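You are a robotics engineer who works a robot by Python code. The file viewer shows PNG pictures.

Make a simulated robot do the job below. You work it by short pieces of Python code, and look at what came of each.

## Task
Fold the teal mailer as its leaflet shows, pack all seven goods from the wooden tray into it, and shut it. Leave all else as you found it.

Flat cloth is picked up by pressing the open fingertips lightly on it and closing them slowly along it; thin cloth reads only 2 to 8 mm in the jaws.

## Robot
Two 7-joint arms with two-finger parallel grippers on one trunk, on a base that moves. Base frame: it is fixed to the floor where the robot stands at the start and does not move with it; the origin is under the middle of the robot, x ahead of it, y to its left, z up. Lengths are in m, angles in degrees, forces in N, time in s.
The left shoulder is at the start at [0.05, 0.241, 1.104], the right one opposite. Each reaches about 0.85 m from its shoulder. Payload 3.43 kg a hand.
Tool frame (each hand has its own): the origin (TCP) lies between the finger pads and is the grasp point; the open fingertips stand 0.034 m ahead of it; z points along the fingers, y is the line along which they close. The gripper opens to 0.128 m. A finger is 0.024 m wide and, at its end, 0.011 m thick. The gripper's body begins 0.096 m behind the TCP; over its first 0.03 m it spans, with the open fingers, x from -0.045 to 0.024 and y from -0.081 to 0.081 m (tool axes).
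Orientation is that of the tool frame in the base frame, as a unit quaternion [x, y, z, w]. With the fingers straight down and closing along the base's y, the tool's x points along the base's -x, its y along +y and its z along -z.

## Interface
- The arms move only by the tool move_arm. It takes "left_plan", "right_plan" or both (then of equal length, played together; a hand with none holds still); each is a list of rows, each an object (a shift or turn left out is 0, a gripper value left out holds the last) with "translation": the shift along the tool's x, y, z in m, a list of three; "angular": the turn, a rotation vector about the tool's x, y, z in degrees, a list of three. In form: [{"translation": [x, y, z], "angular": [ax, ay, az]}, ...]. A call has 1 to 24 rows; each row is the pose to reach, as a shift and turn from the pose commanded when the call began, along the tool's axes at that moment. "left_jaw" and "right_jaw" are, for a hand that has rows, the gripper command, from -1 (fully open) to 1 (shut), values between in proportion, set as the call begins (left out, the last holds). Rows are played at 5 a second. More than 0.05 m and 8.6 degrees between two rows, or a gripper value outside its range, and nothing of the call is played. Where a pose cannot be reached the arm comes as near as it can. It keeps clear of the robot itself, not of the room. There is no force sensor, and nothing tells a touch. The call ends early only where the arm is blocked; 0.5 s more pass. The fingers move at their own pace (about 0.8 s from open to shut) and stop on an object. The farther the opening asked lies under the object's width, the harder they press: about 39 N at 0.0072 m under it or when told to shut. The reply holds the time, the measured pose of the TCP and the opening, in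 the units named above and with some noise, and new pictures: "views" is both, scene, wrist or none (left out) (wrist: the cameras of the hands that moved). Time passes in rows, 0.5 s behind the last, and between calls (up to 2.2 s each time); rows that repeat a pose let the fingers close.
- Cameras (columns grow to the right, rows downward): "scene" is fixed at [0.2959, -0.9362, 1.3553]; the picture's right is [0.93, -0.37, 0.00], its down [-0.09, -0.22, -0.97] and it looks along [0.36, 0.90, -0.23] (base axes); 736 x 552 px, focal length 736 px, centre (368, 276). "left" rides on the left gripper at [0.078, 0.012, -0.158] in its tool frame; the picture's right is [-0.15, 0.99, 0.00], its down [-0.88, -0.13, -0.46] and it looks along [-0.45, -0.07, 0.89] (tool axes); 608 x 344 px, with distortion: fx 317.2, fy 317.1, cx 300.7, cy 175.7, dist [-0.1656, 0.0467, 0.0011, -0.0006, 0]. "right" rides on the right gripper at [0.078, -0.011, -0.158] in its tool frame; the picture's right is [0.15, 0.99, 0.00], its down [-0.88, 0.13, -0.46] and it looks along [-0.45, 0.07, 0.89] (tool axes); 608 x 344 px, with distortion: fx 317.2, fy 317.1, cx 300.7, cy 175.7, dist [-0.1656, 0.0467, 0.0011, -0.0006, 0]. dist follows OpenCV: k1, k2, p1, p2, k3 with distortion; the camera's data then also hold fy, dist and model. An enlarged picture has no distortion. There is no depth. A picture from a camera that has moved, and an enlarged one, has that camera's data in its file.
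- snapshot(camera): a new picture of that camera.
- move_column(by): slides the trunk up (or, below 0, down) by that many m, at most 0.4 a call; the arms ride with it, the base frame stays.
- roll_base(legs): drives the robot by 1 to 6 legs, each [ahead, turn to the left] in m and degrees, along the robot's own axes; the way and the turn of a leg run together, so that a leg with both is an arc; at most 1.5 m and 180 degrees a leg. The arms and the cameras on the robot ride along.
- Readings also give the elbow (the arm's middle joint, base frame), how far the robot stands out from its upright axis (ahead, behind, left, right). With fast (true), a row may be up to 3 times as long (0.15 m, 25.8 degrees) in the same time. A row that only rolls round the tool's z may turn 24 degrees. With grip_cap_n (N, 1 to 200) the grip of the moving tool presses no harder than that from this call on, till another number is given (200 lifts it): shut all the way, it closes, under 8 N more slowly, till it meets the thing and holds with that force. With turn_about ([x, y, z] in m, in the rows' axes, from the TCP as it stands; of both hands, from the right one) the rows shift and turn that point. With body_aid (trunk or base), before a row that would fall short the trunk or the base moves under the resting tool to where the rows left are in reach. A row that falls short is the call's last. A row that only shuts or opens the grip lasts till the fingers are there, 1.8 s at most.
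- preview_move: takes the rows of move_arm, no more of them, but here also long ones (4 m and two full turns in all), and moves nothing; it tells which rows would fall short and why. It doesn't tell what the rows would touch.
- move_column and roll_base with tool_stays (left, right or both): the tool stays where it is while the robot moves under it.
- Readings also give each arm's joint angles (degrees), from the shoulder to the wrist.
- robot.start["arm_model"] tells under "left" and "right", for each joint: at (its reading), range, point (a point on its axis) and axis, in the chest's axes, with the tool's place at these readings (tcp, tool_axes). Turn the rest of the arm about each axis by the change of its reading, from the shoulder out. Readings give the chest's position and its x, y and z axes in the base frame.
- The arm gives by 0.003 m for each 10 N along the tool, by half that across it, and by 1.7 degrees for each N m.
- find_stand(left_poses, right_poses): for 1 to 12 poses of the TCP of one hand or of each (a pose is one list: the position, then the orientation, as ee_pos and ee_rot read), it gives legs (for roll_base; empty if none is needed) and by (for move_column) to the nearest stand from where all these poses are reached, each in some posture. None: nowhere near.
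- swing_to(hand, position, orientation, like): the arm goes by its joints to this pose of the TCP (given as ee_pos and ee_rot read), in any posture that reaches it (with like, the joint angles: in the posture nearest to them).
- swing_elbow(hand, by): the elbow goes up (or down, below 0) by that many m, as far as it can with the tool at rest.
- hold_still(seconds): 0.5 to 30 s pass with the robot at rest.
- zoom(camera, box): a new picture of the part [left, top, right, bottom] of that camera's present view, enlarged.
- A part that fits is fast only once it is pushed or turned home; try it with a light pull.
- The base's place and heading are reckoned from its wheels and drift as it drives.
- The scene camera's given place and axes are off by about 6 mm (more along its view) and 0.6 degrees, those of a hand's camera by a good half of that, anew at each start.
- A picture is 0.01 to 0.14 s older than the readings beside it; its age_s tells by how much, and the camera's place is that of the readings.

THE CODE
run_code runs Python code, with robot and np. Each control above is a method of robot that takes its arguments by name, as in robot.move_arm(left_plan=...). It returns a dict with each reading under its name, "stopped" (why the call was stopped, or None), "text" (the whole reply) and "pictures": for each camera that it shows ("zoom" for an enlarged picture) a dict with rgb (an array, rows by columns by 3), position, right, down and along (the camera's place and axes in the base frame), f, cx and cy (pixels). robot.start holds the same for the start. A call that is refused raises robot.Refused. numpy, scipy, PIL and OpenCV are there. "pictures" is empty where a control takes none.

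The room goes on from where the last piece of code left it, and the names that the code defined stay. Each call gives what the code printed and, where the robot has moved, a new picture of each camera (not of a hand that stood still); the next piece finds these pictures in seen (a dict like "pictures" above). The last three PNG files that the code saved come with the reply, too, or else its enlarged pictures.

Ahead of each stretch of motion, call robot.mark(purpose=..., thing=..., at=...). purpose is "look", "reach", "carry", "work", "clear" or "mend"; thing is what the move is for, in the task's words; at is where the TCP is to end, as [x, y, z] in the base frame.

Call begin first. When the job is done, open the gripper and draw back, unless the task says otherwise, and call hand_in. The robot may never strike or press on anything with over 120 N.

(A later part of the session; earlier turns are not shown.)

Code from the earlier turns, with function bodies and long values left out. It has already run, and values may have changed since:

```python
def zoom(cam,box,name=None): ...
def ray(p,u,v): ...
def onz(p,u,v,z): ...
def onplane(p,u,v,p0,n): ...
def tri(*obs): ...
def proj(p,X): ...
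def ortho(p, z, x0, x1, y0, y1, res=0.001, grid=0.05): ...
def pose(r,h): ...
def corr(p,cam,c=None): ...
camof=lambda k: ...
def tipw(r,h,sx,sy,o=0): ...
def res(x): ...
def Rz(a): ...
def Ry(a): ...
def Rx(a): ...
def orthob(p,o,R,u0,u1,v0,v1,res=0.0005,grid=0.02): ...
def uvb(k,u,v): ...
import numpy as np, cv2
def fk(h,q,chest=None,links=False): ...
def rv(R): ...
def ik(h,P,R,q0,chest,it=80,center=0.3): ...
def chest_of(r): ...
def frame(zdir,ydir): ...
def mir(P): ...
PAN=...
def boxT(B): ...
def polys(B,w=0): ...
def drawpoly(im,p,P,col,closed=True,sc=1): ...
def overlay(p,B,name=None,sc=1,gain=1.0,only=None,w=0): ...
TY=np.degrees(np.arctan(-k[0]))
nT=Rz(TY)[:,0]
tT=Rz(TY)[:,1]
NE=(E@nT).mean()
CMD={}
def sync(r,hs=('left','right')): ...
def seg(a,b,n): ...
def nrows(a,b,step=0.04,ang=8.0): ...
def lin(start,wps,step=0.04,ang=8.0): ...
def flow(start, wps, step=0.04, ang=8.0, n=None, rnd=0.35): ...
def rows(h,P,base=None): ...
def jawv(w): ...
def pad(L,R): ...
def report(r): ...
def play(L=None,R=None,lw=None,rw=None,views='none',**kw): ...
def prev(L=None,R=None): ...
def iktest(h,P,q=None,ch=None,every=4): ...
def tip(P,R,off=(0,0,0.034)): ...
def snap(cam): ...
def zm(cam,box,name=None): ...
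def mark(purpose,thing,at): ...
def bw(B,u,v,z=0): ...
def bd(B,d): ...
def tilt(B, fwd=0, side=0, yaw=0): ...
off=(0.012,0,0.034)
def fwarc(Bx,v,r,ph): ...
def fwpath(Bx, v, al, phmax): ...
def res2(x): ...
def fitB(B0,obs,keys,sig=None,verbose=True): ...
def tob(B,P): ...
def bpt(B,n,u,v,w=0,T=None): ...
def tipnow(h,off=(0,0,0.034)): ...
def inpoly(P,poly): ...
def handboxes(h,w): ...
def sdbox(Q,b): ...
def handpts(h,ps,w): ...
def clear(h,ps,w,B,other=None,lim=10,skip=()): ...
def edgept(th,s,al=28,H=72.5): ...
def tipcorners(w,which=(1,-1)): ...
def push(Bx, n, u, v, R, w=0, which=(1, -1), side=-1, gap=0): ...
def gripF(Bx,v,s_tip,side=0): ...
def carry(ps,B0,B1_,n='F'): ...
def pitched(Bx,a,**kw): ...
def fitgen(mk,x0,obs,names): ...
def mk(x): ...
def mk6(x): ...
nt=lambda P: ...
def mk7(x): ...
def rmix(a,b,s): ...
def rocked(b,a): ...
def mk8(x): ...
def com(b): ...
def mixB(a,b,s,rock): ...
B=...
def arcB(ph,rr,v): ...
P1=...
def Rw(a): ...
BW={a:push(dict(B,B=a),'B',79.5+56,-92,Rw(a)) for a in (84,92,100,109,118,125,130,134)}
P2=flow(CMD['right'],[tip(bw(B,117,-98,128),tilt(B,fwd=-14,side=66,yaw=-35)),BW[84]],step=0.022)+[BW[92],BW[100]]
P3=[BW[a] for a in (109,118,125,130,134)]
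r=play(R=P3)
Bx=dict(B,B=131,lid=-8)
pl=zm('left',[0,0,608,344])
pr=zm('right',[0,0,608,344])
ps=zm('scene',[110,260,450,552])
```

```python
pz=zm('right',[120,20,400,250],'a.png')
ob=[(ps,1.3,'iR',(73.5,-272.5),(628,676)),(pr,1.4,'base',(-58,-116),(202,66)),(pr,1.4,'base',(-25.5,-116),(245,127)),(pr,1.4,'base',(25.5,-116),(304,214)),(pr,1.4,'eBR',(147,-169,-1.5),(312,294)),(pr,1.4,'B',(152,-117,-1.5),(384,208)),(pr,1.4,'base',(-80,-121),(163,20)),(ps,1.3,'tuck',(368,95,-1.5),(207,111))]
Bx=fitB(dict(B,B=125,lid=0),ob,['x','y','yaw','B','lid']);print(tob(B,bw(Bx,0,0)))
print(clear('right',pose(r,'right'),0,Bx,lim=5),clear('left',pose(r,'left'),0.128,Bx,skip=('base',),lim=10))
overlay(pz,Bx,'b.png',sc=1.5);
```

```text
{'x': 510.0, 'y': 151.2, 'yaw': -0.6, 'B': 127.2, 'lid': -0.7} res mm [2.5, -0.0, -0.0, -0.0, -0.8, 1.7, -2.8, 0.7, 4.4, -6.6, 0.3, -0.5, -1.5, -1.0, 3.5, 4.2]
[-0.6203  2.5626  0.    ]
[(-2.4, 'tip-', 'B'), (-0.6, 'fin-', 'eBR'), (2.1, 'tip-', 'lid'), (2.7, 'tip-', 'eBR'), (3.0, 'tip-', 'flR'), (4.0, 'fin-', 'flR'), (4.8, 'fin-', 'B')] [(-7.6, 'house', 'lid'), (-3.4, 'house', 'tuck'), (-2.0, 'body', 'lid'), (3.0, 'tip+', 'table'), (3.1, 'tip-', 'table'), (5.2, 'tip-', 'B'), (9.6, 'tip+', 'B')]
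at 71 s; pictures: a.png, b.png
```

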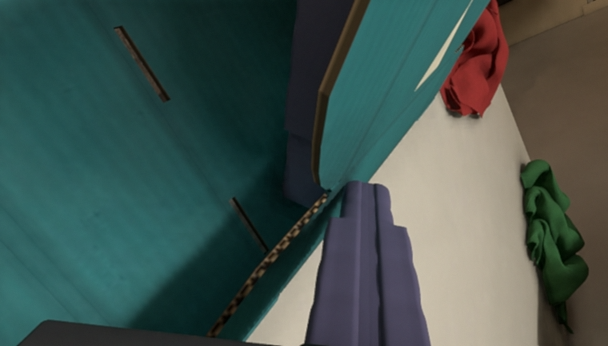

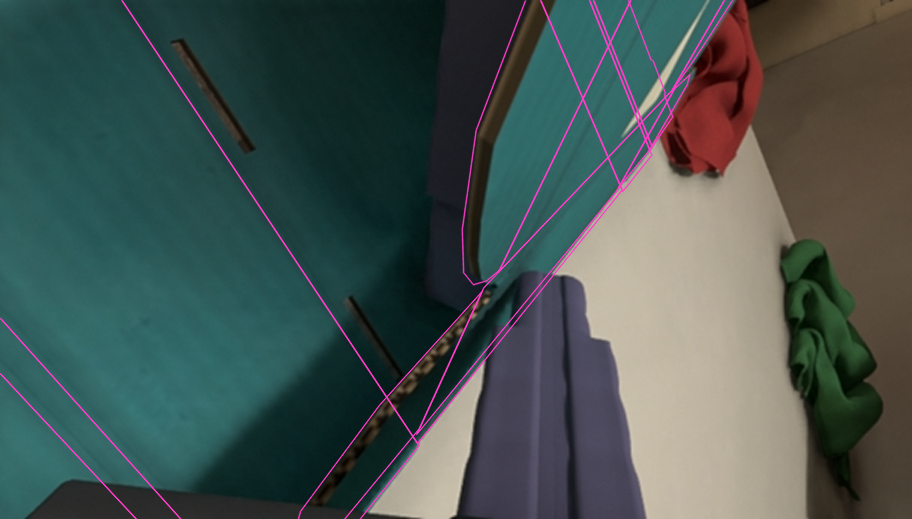

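```python
B=dict(Bx)
p,R=CMD['right']
f=(p+bd(B,[-0.0045,0,-0.006]),R)
r=play(R=seg(CMD['right'],f,2)+[f]*15)
pr=zm('right',[0,0,608,344]);ps=zm('scene',[110,260,450,552])
overlay(ps,dict(B,B=134,lid=-8),'a.png',sc=1.3);overlay(pr,dict(B,B=134,lid=-8),'c.png',sc=1.4);
```

```text
left pos [0.5299 0.1398 0.8352] err mm [ 1.1 -1.3  8.4] deg [ 0.1 -1.9  0.1] w 0.1281 q [67.5, 27.8, -88.3, 117.4, 21.2, -83.0, 81.9]
right pos [0.5599 0.0272 0.8648] err mm [-0.  -0.2  5.2] deg [ 1.   0.  -0.5] w 0.0001 q [70.3, 50.9, -88.5, 90.8, -33.1, 38.2, -137.2]
t 74.1 stopped None chest [0.0385, 0.0037, 1.1017]
at 74 s; pictures: scene, right, a.png, c.png
```

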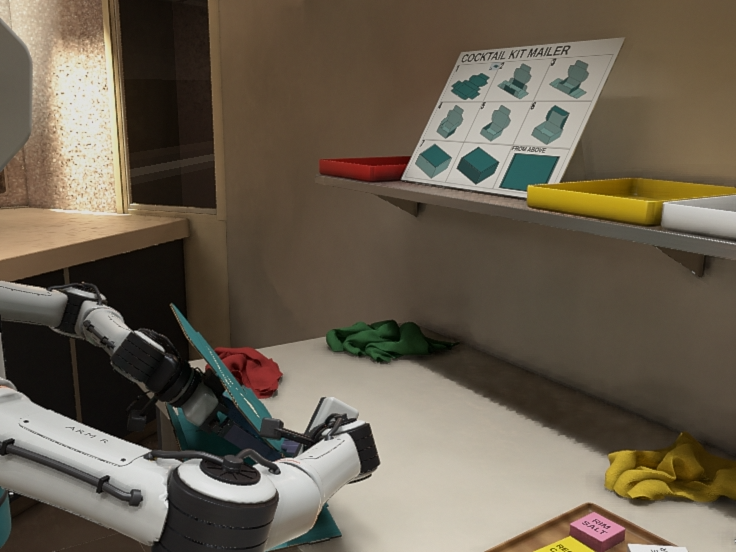

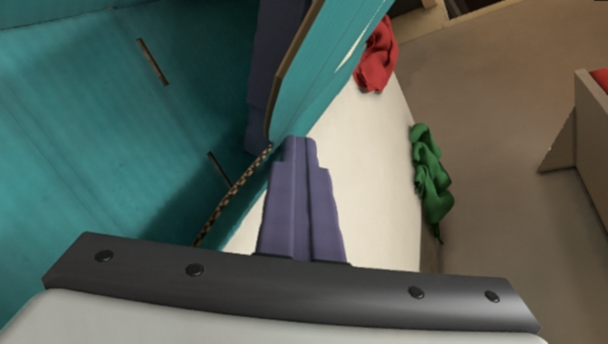

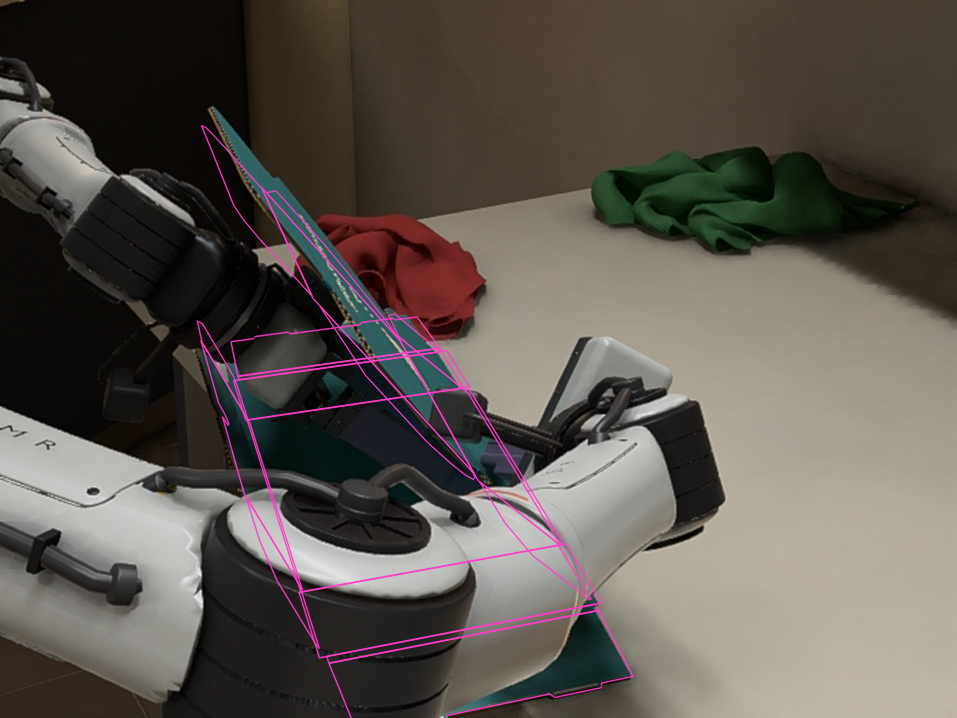

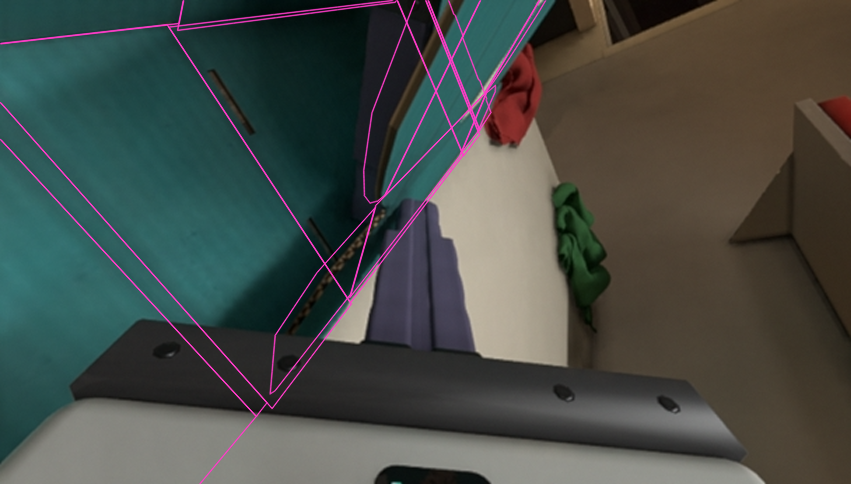

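```python
RE=tilt(B,fwd=-15,side=52,yaw=-35)
W=[tip(bw(B,78,-94,60),Rw(110)),tip(bw(B,118,-100,56),tilt(B,fwd=-16,side=62,yaw=-35)),tip(bw(B,135,-168,36),RE)]
PR=flow(CMD['right'],W,step=0.022,rnd=0.45)
prev(R=PR)
mark('reach','right back ear of the teal mailer',PR[-1][0])
r=play(R=PR)
pr=zm('right',[0,0,608,344]);ps=zm('scene',[150,230,490,552]);pl=zm('left',[0,0,608,344])
Bx=dict(B,B=68,lid=-3)
overlay(ps,Bx,'a.png',sc=1.3);overlay(pr,Bx,'c.png',sc=1.4);
```

```text
every row is in reach
left pos [0.5303 0.1398 0.8353] err mm [ 1.5 -1.3  8.5] deg [ 0.  -1.4  0.1] w 0.1281 q [67.3, 27.7, -88.4, 117.1, 21.4, -82.8, 81.9]
right pos [ 0.6522 -0.0458  0.8611] err mm [ 0.6 -1.5  1.4] deg [ 0.3 -0.2  0.3] w 0.0001 q [80.1, 31.4, -91.8, 41.0, -35.8, 81.4, -141.1]
t 76.6 stopped None chest [0.0386, 0.0042, 1.1051]
at 77 s; pictures: scene, right, a.png, c.png
```

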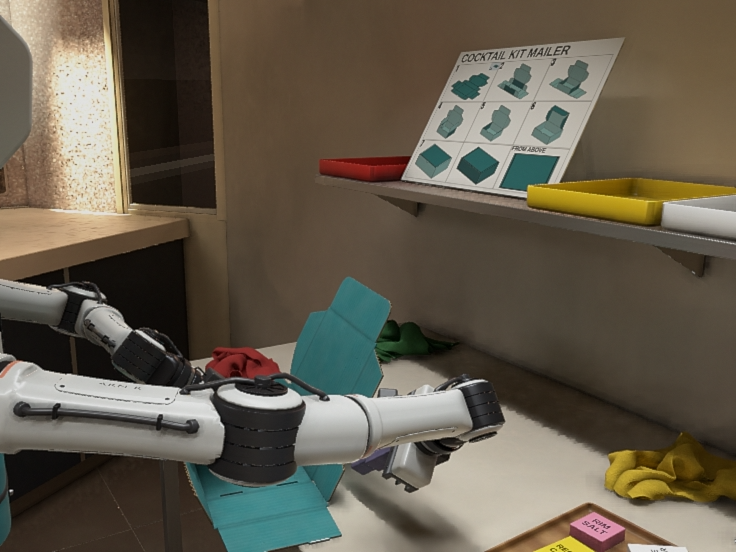

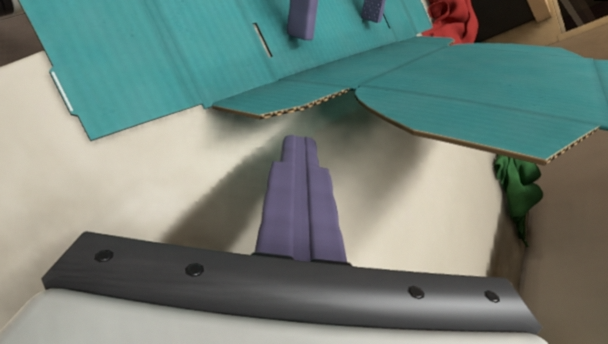

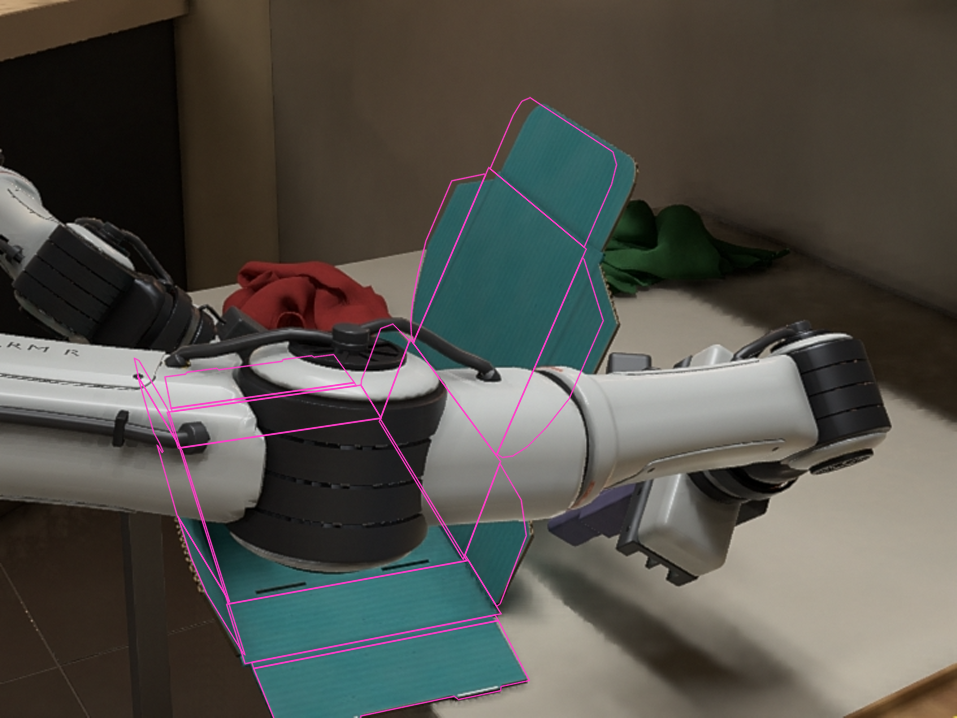

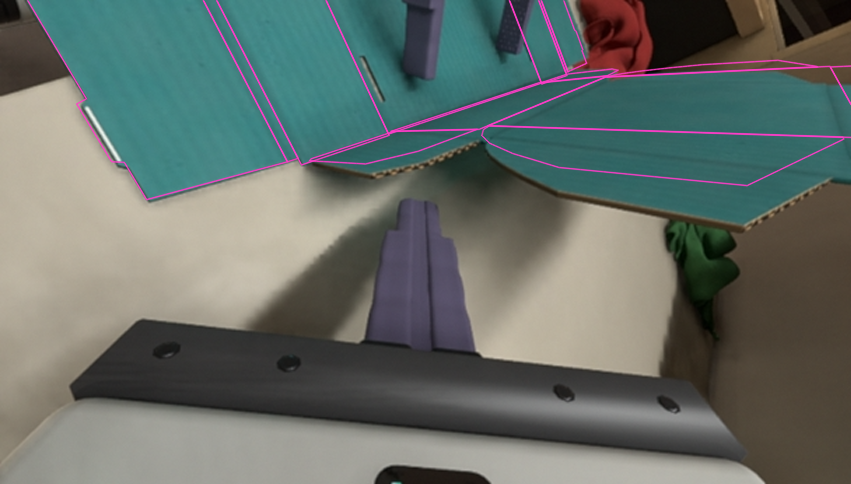

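```python
ob=[(ps,1.3,'iR',(73.5,-272.5),(526,681)),(ps,1.3,'flR',(276,-174),(618,323)),(ps,1.3,'flL',(276,174),(459,182)),(ps,1.3,'base',(-58,-116),(256,592)),(ps,1.3,'base',(58,-116),(428,562)),(ps,1.3,'eFR',(-134,-193.5,-1.5),(203,592)),(ps,1.3,'oR',(-80.5,-196),(243,663)),
(pr,1.4,'iR',(73.5,-272.5),(150,200)),(pr,1.4,'base',(25.5,-116),(362,56)),(pr,1.4,'base',(58,-116),(383,101)),(pr,1.4,'eBR',(134,-193.5),(372,174)),(pr,1.4,'flR',(276,-174),(745,225)),(pr,1.4,'flR',(221,-174),(558,191)),(pr,1.4,'B',(152,-117),(483,140))]
B=fitB(dict(B,B=62,lid=0,F=64,flR=0),ob,['x','y','yaw','B','lid','F','flR'])
print(nt(bw(B,0,0)),'edge at u',[round((NE-bw(B,0,v)@nT)*1e3/np.cos(np.radians(TY-B['yaw']))) for v in (-270,-120,0,120,270)])
overlay(pl,B,'a.png',sc=1.3);
```

```text
{'x': 508.9, 'y': 152.5, 'yaw': -0.4, 'B': 61.9, 'lid': 2.2, 'F': 66.5, 'flR': -2.3} res mm [1.2, -1.5, -0.5, 1.2, -0.2, 1.4, 1.5, -0.6, 2.1, -1.7, 0.6, 1.0, 0.5, -0.4, 0.1, -1.2, -0.0, -0.4, 0.0, -0.2, -1.2, -0.3, -4.0, -2.0, 0.2, 0.8, -0.1, -0.3]
[0.529 0.049 0.804] edge at u [14, -17, -42, -67, -99]
at 77 s; pictures: a.png
```

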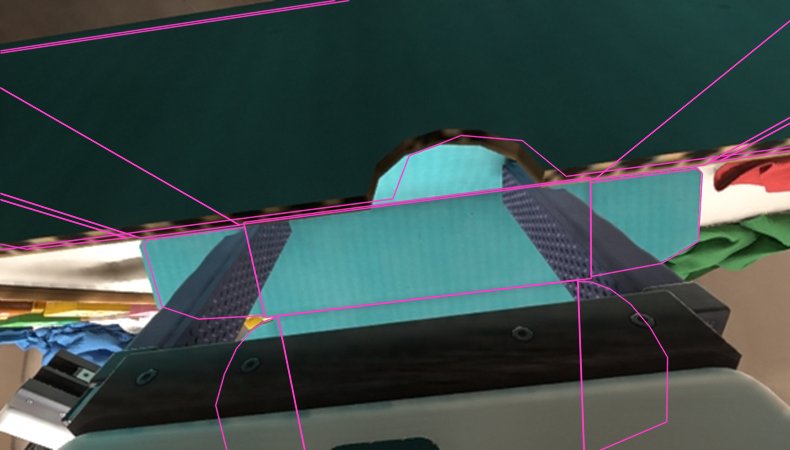

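```python
p,R=CMD['left']
piv=bw(B,40,61,0);dt=-0.028*tT
def rotabout(ps_,piv,a,d): return (Rz(a)@(ps_[0]-piv)+piv+d,Rz(a)@ps_[1])
e=(p+[0,0,0.004],R)
PL=[e]+[rotabout(e,piv,15.5*s,dt*s) for s in np.arange(1,7)/6]
c=Rz(12)@(bw(B,0,0)-piv)+piv+dt*0.7;Bx=dict(B,x=c[0],y=c[1],yaw=B['yaw']+12);print(nt(c),clear('right',CMD['right'],0,Bx,lim=20))
p2,R2=CMD['right']
PR=lin(CMD['right'],[tip(bw(Bx,125,-222,62),tilt(Bx,fwd=2,side=50,yaw=-50))+(7,)])
print([clear('right',x,0,dict(B,x=B['x']+(c[0]-B['x'])*i/6,y=B['y']+(c[1]-B['y'])*i/6,yaw=B['yaw']+2*i),lim=12)[:1] for i,x in enumerate(PR)])
prev(PL,PR);
```

```text
[0.541 0.02  0.804] [(-2.7, 'tip+', 'eBR'), (0.6, 'tip-', 'eBR'), (4.2, 'fin+', 'eBR'), (6.3, 'fin-', 'eBR')]
[[], [], [], [], [], [], []]
every row is in reach
at 77 s; pictures: scene
```

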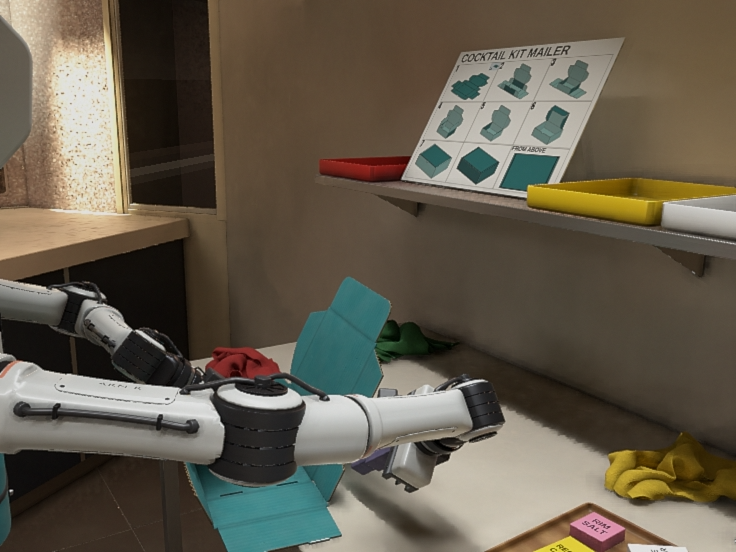

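```python
PR=flow(CMD['right'],[tip(bw(Bx,84,-232,62),tilt(Bx,fwd=-6,side=52,yaw=-48)),tip(bw(Bx,10,-215,90),tilt(Bx,fwd=0,side=42,yaw=-90))],n=9,step=0.03)
PL=[CMD['left'],e]+PL[1:]
L_,R_,n=pad(PL,PR)
print([clear('right',x,0,dict(B,x=B['x']+(c[0]-B['x'])*s,y=B['y']+(c[1]-B['y'])*s,yaw=B['yaw']+12*s),lim=12)[:1] for x,s in zip(R_,np.clip((np.arange(n)-1)/6,0,1))])
prev(PL,PR)
mark('work','teal mailer',PL[-1][0])
r=play(PL,PR)
pr=zm('right',[0,0,608,344]);ps=zm('scene',[150,230,490,552]);pl=zm('left',[0,0,608,344])
overlay(ps,Bx,'a.png',sc=1.3);overlay(pr,Bx,'c.png',sc=1.4);
```

```text
[[], [], [], [], [], [], [], [], []]
every row is in reach
left pos [0.5544 0.1115 0.8358] err mm [0.1 0.7 5. ] deg [ 0.2 -0.7  0.3] w 0.1275 q [67.3, 12.4, -86.4, 103.3, 21.3, -96.3, 91.1]
right pos [ 0.5835 -0.105   0.919 ] err mm [-0.4 -0.3  0.2] deg [ 0.2 -0.3 -0.3] w 0.0001 q [100.8, 55.7, -107.8, 84.0, -42.3, 66.0, -75.1]
t 78.9 stopped None chest [0.0396, 0.004, 1.1025]
at 79 s; pictures: scene, right, left, a.png, c.png
```

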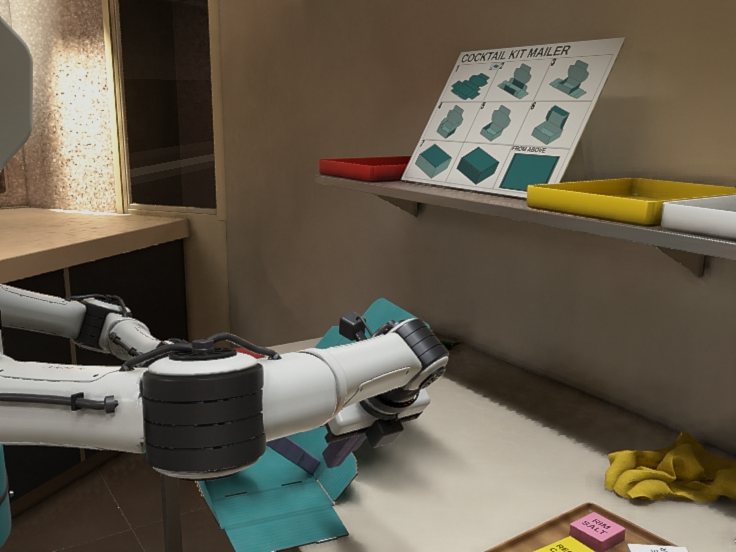

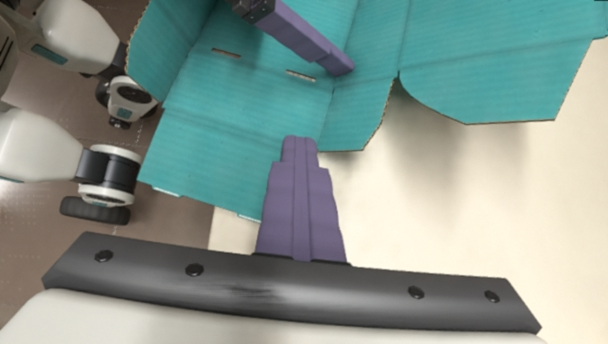

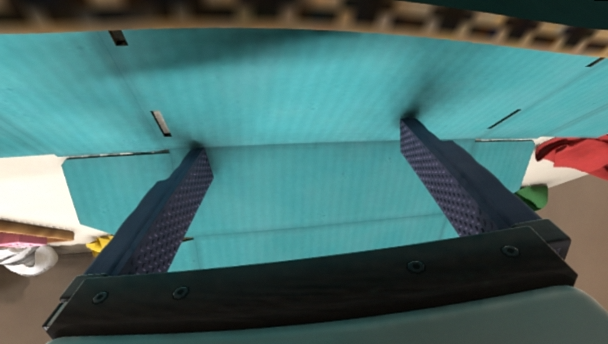

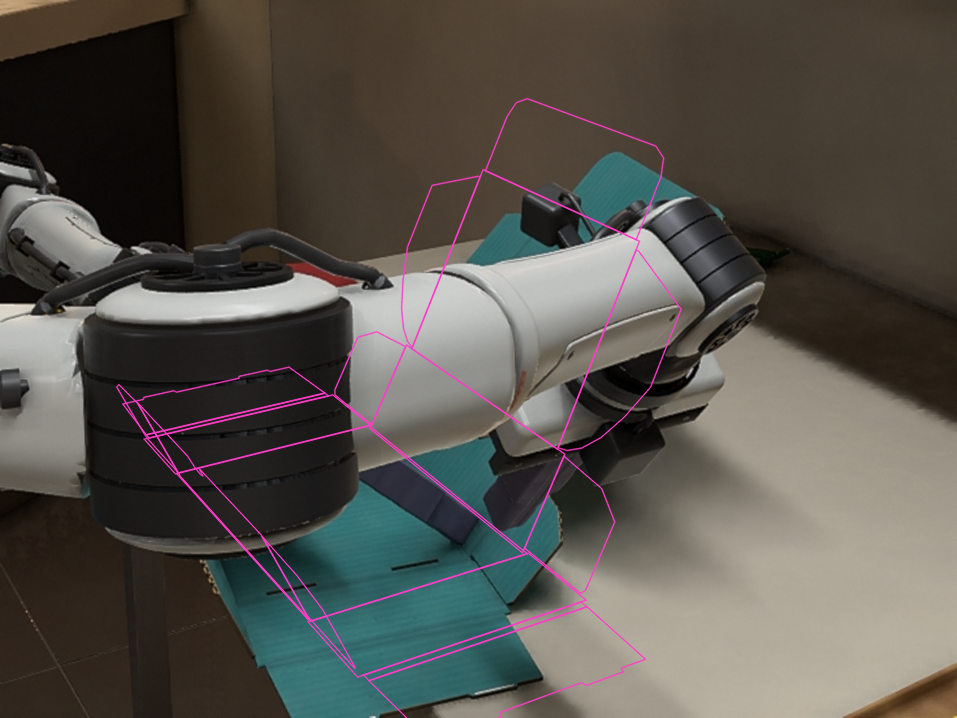

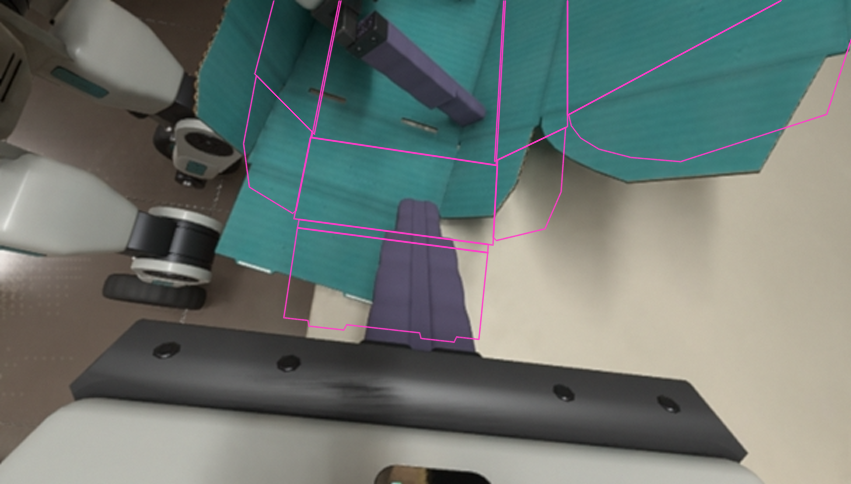

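```python
import inspect
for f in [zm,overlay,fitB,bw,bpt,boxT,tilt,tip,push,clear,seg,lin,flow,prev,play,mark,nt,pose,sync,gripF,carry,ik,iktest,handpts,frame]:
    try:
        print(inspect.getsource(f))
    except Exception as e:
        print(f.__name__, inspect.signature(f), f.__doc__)
print(B)
print(PAN)
pl=zm('left',[0,0,608,344]); pr=zm('right',[0,0,608,344]); ps=zm('scene',[150,230,490,552])
overlay(pl,B,'ol.png',1); overlay(pr,B,'or.png',1); overlay(ps,B,'os.png',1)
```

```text
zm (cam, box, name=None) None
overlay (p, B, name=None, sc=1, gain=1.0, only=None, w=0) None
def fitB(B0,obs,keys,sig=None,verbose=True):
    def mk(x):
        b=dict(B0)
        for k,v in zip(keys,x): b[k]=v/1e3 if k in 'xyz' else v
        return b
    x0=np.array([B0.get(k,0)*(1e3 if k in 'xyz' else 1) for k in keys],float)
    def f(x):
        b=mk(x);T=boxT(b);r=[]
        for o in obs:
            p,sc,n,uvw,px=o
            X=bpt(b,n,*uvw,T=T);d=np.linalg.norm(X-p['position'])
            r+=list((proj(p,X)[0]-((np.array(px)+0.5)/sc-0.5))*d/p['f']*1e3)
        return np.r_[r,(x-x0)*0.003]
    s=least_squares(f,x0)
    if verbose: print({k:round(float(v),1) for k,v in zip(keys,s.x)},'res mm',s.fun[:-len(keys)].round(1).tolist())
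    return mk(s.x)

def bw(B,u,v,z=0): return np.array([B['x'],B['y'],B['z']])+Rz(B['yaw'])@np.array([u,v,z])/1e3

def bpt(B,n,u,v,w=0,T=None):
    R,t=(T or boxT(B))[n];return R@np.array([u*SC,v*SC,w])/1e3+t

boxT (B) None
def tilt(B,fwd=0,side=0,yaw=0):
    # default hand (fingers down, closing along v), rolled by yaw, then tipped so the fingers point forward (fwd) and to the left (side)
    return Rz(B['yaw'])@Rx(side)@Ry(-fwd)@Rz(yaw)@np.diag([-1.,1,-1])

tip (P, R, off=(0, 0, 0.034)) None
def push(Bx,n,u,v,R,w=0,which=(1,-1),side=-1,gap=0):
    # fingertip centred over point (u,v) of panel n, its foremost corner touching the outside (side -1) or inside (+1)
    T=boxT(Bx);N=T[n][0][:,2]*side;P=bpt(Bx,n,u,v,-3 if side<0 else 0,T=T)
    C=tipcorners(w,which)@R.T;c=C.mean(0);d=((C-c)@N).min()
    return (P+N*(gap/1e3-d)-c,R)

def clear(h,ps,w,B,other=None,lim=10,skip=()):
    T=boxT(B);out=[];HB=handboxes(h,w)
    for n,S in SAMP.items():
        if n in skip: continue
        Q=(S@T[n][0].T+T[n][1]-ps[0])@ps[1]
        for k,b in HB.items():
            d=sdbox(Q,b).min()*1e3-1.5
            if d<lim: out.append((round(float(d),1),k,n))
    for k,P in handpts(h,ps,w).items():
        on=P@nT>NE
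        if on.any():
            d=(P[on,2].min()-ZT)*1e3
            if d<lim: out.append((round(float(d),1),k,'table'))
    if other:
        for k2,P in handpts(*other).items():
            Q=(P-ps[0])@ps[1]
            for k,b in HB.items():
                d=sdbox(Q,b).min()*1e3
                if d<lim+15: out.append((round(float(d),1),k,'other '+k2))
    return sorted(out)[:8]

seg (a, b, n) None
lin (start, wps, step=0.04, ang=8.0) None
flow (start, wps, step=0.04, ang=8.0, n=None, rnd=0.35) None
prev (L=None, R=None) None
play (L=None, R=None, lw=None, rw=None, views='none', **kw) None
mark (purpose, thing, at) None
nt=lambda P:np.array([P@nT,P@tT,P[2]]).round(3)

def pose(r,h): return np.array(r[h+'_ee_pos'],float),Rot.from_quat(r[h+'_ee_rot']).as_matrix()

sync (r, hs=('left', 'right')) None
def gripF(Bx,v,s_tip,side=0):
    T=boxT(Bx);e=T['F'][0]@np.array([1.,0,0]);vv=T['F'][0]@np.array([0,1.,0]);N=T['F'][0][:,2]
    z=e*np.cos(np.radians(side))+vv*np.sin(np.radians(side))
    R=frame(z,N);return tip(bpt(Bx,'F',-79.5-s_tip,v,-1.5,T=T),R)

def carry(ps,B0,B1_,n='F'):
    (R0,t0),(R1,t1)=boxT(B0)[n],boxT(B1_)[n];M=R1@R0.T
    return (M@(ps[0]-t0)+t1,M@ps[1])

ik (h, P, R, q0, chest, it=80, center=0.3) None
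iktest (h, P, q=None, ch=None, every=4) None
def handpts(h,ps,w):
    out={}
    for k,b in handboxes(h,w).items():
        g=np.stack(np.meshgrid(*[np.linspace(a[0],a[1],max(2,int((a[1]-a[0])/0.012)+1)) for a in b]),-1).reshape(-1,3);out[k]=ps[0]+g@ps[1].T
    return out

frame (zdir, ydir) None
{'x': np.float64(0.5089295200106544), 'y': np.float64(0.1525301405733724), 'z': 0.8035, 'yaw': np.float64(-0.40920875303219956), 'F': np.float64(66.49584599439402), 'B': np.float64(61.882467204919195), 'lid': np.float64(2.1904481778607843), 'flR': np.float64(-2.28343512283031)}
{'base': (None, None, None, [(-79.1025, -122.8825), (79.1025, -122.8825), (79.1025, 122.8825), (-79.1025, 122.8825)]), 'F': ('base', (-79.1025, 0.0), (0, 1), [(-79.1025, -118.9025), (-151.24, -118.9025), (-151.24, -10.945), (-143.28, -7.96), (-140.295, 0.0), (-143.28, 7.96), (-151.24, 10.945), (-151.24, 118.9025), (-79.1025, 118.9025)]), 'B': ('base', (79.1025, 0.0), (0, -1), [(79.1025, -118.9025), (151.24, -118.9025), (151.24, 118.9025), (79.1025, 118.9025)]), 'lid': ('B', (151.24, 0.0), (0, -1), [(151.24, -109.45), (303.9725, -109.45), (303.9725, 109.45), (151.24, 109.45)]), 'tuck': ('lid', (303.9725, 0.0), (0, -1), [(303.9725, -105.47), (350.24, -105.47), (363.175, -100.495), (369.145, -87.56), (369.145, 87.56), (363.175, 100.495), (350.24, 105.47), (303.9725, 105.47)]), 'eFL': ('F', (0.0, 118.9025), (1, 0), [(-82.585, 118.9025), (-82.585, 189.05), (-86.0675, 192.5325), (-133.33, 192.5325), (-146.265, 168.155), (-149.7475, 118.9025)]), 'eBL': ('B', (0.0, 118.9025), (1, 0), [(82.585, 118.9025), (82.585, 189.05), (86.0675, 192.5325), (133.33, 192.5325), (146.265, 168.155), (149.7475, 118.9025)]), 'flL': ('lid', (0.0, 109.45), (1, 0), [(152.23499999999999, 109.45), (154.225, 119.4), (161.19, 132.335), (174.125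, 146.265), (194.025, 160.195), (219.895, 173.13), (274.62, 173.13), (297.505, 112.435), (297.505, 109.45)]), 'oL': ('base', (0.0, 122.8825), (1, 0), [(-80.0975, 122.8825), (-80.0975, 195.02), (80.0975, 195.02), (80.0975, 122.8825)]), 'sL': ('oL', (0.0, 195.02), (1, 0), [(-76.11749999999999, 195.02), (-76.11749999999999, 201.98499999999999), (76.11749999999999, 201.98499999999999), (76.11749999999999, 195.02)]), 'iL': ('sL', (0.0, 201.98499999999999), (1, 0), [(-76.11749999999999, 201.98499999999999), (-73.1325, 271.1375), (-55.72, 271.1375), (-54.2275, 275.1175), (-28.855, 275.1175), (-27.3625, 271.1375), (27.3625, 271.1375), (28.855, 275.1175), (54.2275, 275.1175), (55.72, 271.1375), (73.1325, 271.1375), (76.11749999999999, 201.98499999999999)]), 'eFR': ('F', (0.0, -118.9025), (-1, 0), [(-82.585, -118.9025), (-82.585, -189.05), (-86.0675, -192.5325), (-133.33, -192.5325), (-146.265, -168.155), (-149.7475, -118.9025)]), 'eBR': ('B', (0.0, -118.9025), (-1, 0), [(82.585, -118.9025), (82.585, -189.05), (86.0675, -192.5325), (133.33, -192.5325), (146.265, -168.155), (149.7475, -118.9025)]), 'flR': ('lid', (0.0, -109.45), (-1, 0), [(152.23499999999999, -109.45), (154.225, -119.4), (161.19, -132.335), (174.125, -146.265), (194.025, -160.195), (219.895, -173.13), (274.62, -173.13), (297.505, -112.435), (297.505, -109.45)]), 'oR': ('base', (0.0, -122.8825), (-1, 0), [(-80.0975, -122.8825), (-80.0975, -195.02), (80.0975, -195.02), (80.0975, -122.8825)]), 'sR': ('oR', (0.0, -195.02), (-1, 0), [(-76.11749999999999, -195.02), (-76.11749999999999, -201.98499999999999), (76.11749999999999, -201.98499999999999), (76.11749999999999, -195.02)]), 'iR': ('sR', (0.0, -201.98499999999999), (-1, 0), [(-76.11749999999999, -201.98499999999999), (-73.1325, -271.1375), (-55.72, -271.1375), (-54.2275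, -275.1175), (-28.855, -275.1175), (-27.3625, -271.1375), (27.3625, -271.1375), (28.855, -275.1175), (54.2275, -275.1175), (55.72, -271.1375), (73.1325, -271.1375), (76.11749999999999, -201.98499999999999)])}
at 79 s; pictures: ol.png, or.png, os.png
```

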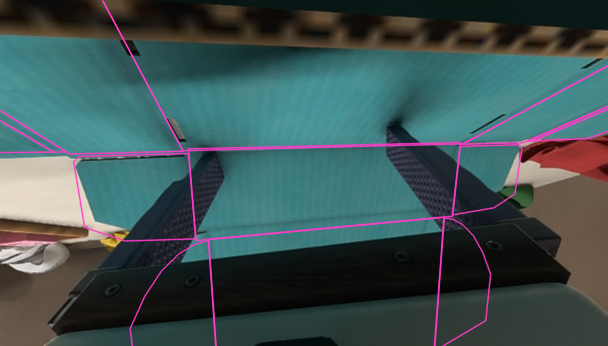

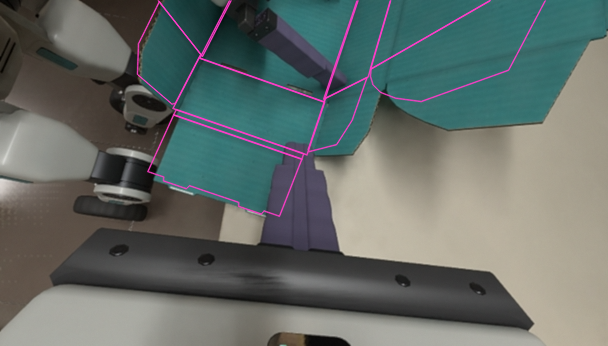

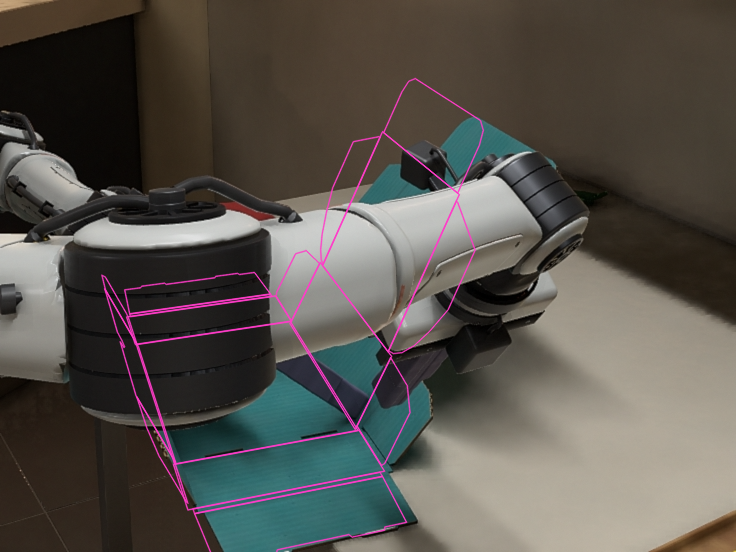

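```python
pr2=zm('right',[120,0,420,230],'a.png'); pr3=zm('right',[330,0,608,180],'b.png'); pl2=zm('left',[40,20,340,260],'c.png')
print(pr2['rgb'].shape,pr3['rgb'].shape,pl2['rgb'].shape)
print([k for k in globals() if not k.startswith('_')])
```

```text
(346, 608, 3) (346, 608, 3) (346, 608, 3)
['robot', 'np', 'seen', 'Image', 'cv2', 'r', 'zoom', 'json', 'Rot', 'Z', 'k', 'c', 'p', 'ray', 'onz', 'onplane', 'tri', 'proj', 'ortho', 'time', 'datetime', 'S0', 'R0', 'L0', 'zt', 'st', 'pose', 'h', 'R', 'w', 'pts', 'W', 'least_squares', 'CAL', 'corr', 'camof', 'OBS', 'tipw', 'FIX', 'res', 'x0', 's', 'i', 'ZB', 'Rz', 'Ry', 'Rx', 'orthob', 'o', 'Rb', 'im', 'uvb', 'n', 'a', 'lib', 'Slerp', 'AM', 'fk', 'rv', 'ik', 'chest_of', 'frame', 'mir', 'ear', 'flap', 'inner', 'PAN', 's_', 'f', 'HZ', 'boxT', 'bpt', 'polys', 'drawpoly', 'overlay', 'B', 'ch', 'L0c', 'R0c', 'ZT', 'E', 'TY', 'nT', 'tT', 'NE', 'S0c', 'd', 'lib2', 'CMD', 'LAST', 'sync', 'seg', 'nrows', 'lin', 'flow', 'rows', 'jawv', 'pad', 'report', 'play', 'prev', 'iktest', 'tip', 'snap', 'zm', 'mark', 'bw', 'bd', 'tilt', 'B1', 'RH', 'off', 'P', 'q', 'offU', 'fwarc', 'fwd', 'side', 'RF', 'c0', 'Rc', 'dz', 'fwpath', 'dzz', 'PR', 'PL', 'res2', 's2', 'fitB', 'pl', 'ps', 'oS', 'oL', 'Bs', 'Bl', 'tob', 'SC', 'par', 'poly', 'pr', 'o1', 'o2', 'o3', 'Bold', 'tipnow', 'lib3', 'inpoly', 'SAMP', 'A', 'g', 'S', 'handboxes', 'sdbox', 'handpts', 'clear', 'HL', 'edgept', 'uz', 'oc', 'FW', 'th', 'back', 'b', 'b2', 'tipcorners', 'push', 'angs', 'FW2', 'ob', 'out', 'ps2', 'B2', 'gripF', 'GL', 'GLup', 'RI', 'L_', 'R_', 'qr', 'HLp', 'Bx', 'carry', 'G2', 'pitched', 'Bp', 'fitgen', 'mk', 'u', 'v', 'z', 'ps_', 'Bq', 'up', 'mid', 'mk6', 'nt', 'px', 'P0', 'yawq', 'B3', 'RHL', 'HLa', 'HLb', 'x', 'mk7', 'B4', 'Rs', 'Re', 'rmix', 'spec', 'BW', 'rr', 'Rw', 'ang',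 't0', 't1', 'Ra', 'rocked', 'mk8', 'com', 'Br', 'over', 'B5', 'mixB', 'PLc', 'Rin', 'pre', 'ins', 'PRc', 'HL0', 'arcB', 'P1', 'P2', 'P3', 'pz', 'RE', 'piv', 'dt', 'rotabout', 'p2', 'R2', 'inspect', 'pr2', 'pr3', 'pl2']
at 79 s; pictures: a.png, b.png, c.png
```

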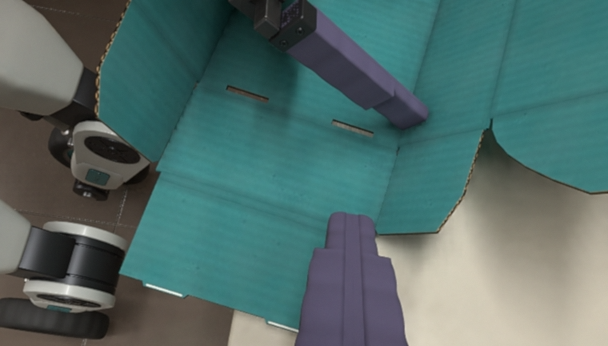

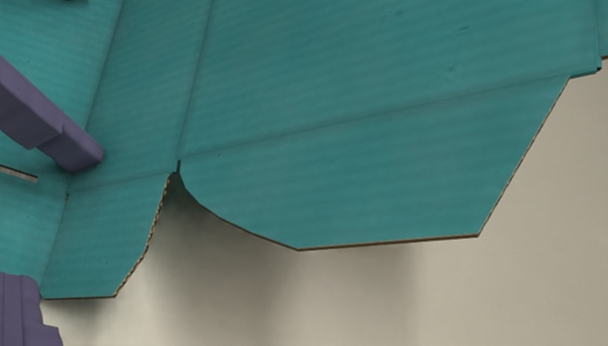

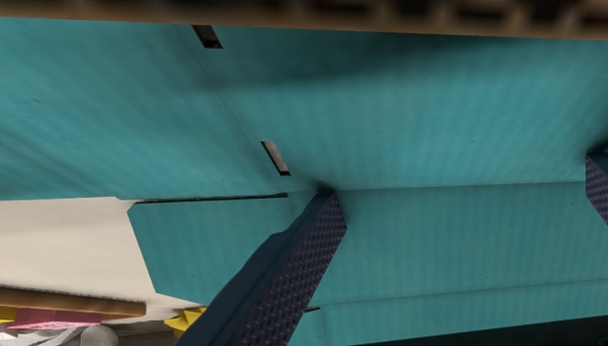

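```python
obs=[(pr2,1,'eBR',(134,-193.5),(438,232)),(pr2,1,'eBR',(150.5,-119.5),(485,128)),(pr2,1,'iR',(-73.5,-272.5),(119,274)),
(pr2,1,'base',(-58,-116),(227,88)),(pr2,1,'base',(-25.5,-116),(268,99)),(pr2,1,'base',(25.5,-116),(333,123)),(pr2,1,'base',(58,-116),(373,134)),
(pr2,1,'eFR',(-134,-193.5),(97,113)),
(pr3,1,'flR',(221,-174),(297,248)),(pr3,1,'flR',(276,-174),(479,234)),(pr3,1,'flR',(299,-113),(569,77)),(pr3,1,'eBR',(134,-193.5),(115,295)),
(pl2,1,'base',(58,-116),(284,175)),(pl2,1,'base',(25.5,-116),(266,141)),(pl2,1,'base',(-25.5,-116),(213,47)),(pl2,1,'eBR',(134,-193.5),(155,292))]
Bn=fitB(B,obs,['x','y','yaw','F','B','lid','flR'])
overlay(pl,Bn,'ol.png',1); overlay(pr,Bn,'or.png',1); overlay(ps,Bn,'os.png',1)
print(tob(Bn,CMD['left'][0]) if True else '', CMD['left'])
print(clear('left',CMD['left'],0.128,Bn))
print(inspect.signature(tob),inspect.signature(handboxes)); print(handboxes('left',0.128))
```

```text
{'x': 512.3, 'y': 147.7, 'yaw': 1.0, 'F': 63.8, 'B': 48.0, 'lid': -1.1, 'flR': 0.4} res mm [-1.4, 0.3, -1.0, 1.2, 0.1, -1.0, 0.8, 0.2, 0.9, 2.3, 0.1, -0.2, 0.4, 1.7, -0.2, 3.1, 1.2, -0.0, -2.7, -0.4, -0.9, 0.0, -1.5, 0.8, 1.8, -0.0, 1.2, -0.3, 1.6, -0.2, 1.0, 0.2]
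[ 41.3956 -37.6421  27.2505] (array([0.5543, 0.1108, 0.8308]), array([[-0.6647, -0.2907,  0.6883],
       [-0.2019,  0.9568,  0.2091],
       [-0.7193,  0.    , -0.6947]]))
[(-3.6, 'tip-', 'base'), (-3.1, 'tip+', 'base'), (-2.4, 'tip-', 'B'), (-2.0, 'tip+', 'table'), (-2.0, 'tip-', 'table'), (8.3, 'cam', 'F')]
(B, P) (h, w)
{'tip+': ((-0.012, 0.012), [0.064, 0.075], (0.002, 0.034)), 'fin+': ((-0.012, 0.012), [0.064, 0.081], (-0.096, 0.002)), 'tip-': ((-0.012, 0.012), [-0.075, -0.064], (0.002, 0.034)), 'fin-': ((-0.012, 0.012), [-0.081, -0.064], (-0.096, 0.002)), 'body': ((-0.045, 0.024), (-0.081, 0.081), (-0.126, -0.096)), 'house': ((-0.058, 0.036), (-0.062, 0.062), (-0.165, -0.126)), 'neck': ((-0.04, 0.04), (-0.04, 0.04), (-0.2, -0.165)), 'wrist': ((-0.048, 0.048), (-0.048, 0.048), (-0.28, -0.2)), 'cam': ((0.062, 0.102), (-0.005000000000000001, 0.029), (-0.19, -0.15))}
at 79 s; pictures: ol.png, or.png, os.png
```

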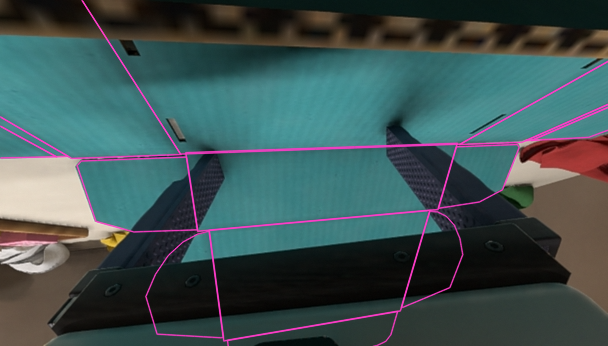

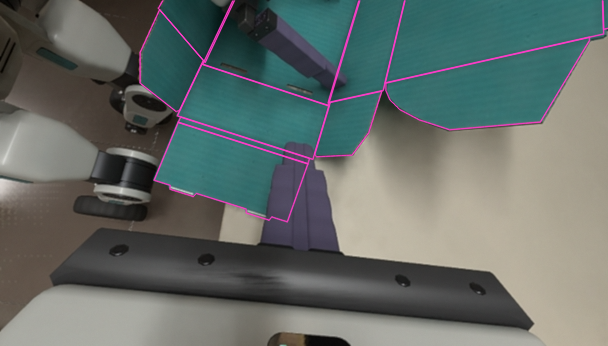

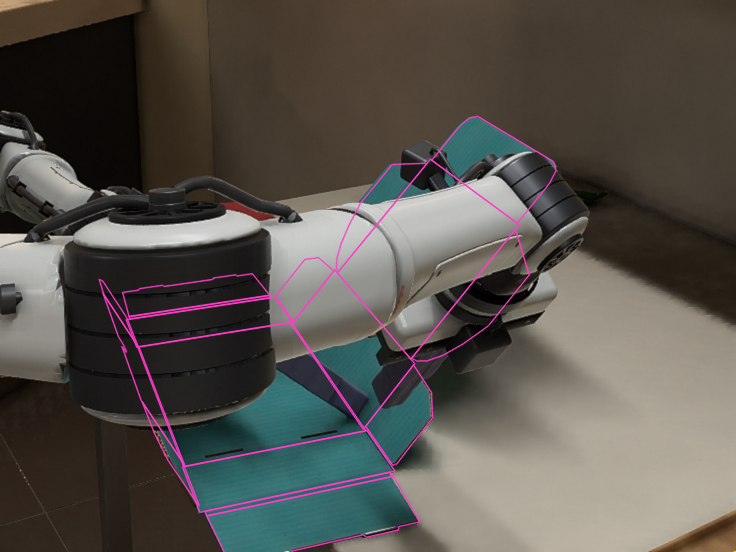

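```python
B=Bn
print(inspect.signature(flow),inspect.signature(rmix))
HLn=tip(bw(B,20,35,0),tilt(B,fwd=46),off)
print('HL',HLn[0].round(4),clear('left',HLn,0.128,B))
def earpath(Bq,n,es,Rs,s=55,h=40,gap0=None):
    su=1 if n[1]=='B' else -1; sv=1 if n[2]=='L' else -1
    out=[]
    for e,R in zip(es,Rs):
        b=dict(Bq);b[n]=e
        out.append((push(b,n,su*(79.5+h),sv*(119.5+s),R),b))
    return out
for Bang in (50,60):
    Bq=dict(B,B=Bang)
    es=[0,25,50,75,100,128]
    Rs=[tilt(B,fwd=f,side=52,yaw=-90) for f in (-22,-18,-10,0,10,18)]
    EP=earpath(Bq,'eBR',es,Rs)
    for (p_,b),e in zip(EP,es):
        print(Bang,e,tob(B,p_[0]).round(0),nt(p_[0]-p_[1][:,2]*0.24),clear('right',p_,0,b,other=('left',HLn,0.128)))
P=lin(CMD['right'],[x[0] for x in EP])
iktest('right',P)
s0=zm('scene',[300,250,736,552],'a.png')
```

```text
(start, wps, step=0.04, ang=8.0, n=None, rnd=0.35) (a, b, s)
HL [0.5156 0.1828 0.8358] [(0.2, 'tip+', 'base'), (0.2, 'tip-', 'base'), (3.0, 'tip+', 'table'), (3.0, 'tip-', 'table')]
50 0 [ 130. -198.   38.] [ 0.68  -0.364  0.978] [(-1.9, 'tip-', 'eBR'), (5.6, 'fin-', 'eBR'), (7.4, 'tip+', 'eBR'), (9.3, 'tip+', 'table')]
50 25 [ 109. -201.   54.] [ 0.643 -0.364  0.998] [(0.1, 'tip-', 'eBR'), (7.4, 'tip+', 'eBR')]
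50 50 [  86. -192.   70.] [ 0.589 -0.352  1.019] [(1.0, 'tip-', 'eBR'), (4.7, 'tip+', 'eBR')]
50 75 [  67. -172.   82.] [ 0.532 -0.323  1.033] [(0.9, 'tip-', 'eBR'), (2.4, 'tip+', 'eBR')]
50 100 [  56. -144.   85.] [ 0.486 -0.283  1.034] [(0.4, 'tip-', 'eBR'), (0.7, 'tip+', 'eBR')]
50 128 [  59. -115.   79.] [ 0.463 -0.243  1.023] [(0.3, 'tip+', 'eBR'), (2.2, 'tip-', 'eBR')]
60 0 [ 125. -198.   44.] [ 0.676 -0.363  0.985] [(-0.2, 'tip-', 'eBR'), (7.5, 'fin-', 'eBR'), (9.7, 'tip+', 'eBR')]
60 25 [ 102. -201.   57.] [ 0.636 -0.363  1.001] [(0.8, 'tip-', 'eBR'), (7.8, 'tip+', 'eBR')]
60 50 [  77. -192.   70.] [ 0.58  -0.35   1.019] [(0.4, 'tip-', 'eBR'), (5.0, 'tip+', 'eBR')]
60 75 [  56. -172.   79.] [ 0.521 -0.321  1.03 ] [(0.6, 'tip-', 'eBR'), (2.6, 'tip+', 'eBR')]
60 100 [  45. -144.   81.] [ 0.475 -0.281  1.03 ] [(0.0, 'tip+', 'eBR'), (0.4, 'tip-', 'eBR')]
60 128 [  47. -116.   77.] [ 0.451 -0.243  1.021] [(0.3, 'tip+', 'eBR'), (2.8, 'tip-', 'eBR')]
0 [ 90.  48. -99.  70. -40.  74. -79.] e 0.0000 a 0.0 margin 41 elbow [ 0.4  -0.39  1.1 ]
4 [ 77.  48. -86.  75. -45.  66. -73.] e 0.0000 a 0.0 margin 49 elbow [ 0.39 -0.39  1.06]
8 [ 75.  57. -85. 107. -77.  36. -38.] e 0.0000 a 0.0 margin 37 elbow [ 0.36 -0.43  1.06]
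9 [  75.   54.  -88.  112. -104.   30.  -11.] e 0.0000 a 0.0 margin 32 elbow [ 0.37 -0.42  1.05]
at 79 s; pictures: a.png
```

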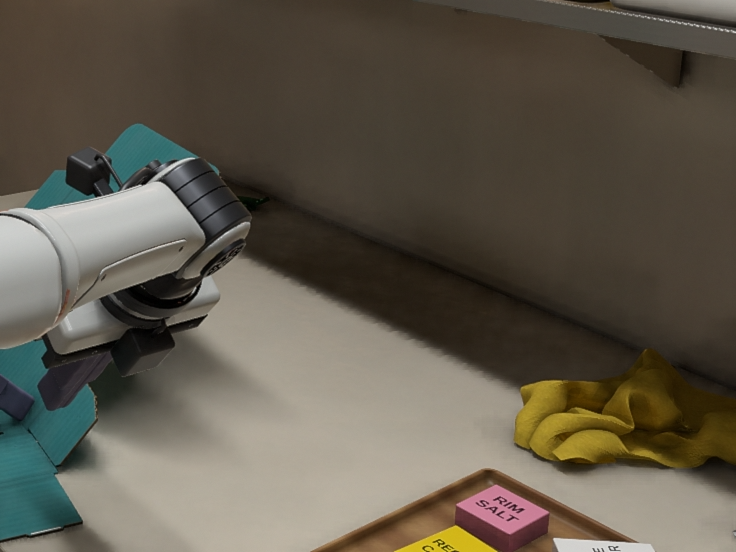

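```python
R0_=tilt(B,fwd=-22,side=52,yaw=-90)
p0=push(B,'eBR',79.5+46,-(119.5+55),R0_,gap=6)
preR=(p0[0]-R0_[:,2]*0.045,R0_)
midR=(bw(B,125,-250,95),rmix(CMD['right'][1],R0_,0.6))
PR=flow(CMD['right'],[midR,preR],n=7)
up=np.array([0,0,1.])
l1=(CMD['left'][0]+up*0.012+bd(B,-1,0,0)*0.012 if False else CMD['left'][0]+up*0.012-Rz(B['yaw'])[:,0]*0.012,CMD['left'][1])
l2=(HLn[0]+up*0.008,HLn[1]); HLc=(HLn[0]-up*0.009,HLn[1])
PL=[l1]+seg(l1,l2,4)+[(HLn[0]-up*0.002,HLn[1]),HLc]
print(len(PL),len(PR))
for a_,b_ in zip(PL,PR): print(tob(B,a_[0]).round(0),clear('left',a_,0.128,B)[:2],tob(B,b_[0]).round(0),clear('right',b_,0,B,other=('left',a_,0.128))[:2])
print(prev(PL,PR))
```

```text
7 7
[ 29. -38.  39.] [(7.0, 'tip+', 'base'), (7.1, 'tip-', 'base')] [  82. -253.  110.] []
[ 23. -19.  40.] [(7.3, 'tip+', 'base'), (7.4, 'tip-', 'base')] [  97. -252.  105.] []
[17. -1. 40.] [(7.5, 'tip-', 'base'), (7.7, 'tip+', 'base')] [ 111. -251.  100.] []
[10. 17. 40.] [(7.8, 'tip+', 'base'), (7.8, 'tip-', 'base')] [ 125. -248.   93.] []
[ 4. 35. 40.] [(8.0, 'tip+', 'base'), (8.0, 'tip-', 'base')] [ 136. -243.   83.] []
[ 4. 35. 30.] [(-1.2, 'tip+', 'base'), (-1.2, 'tip-', 'base')] [ 146. -237.   73.] []
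[ 4. 35. 23.] [(-6.0, 'tip+', 'table'), (-6.0, 'tip-', 'table')] [ 156. -231.   62.] []
right hand would fall short: row 6, 7 (row 6: the arm is stretched; short by 0.006 m and 1.0 degrees; no clear posture reaches the last pose from here; it does with the base 0.1 m ahead and 0.0 to the left; it does with the tool turned by [0.0, -18.0, -24.0] degrees about the base axes; with body_aid the robot looks for a place from which the rows are in reach)
right hand would fall short: row 6, 7 (row 6: the arm is stretched; short by 0.006 m and 1.0 degrees; no clear posture reaches the last pose from here; it does with the base 0.1 m ahead and 0.0 to the left; it does with the tool turned by [0.0, -18.0, -24.0] degrees about the base axes; with body_aid the robot looks for a place from which the rows are in reach)
at 79 s; pictures: scene
```

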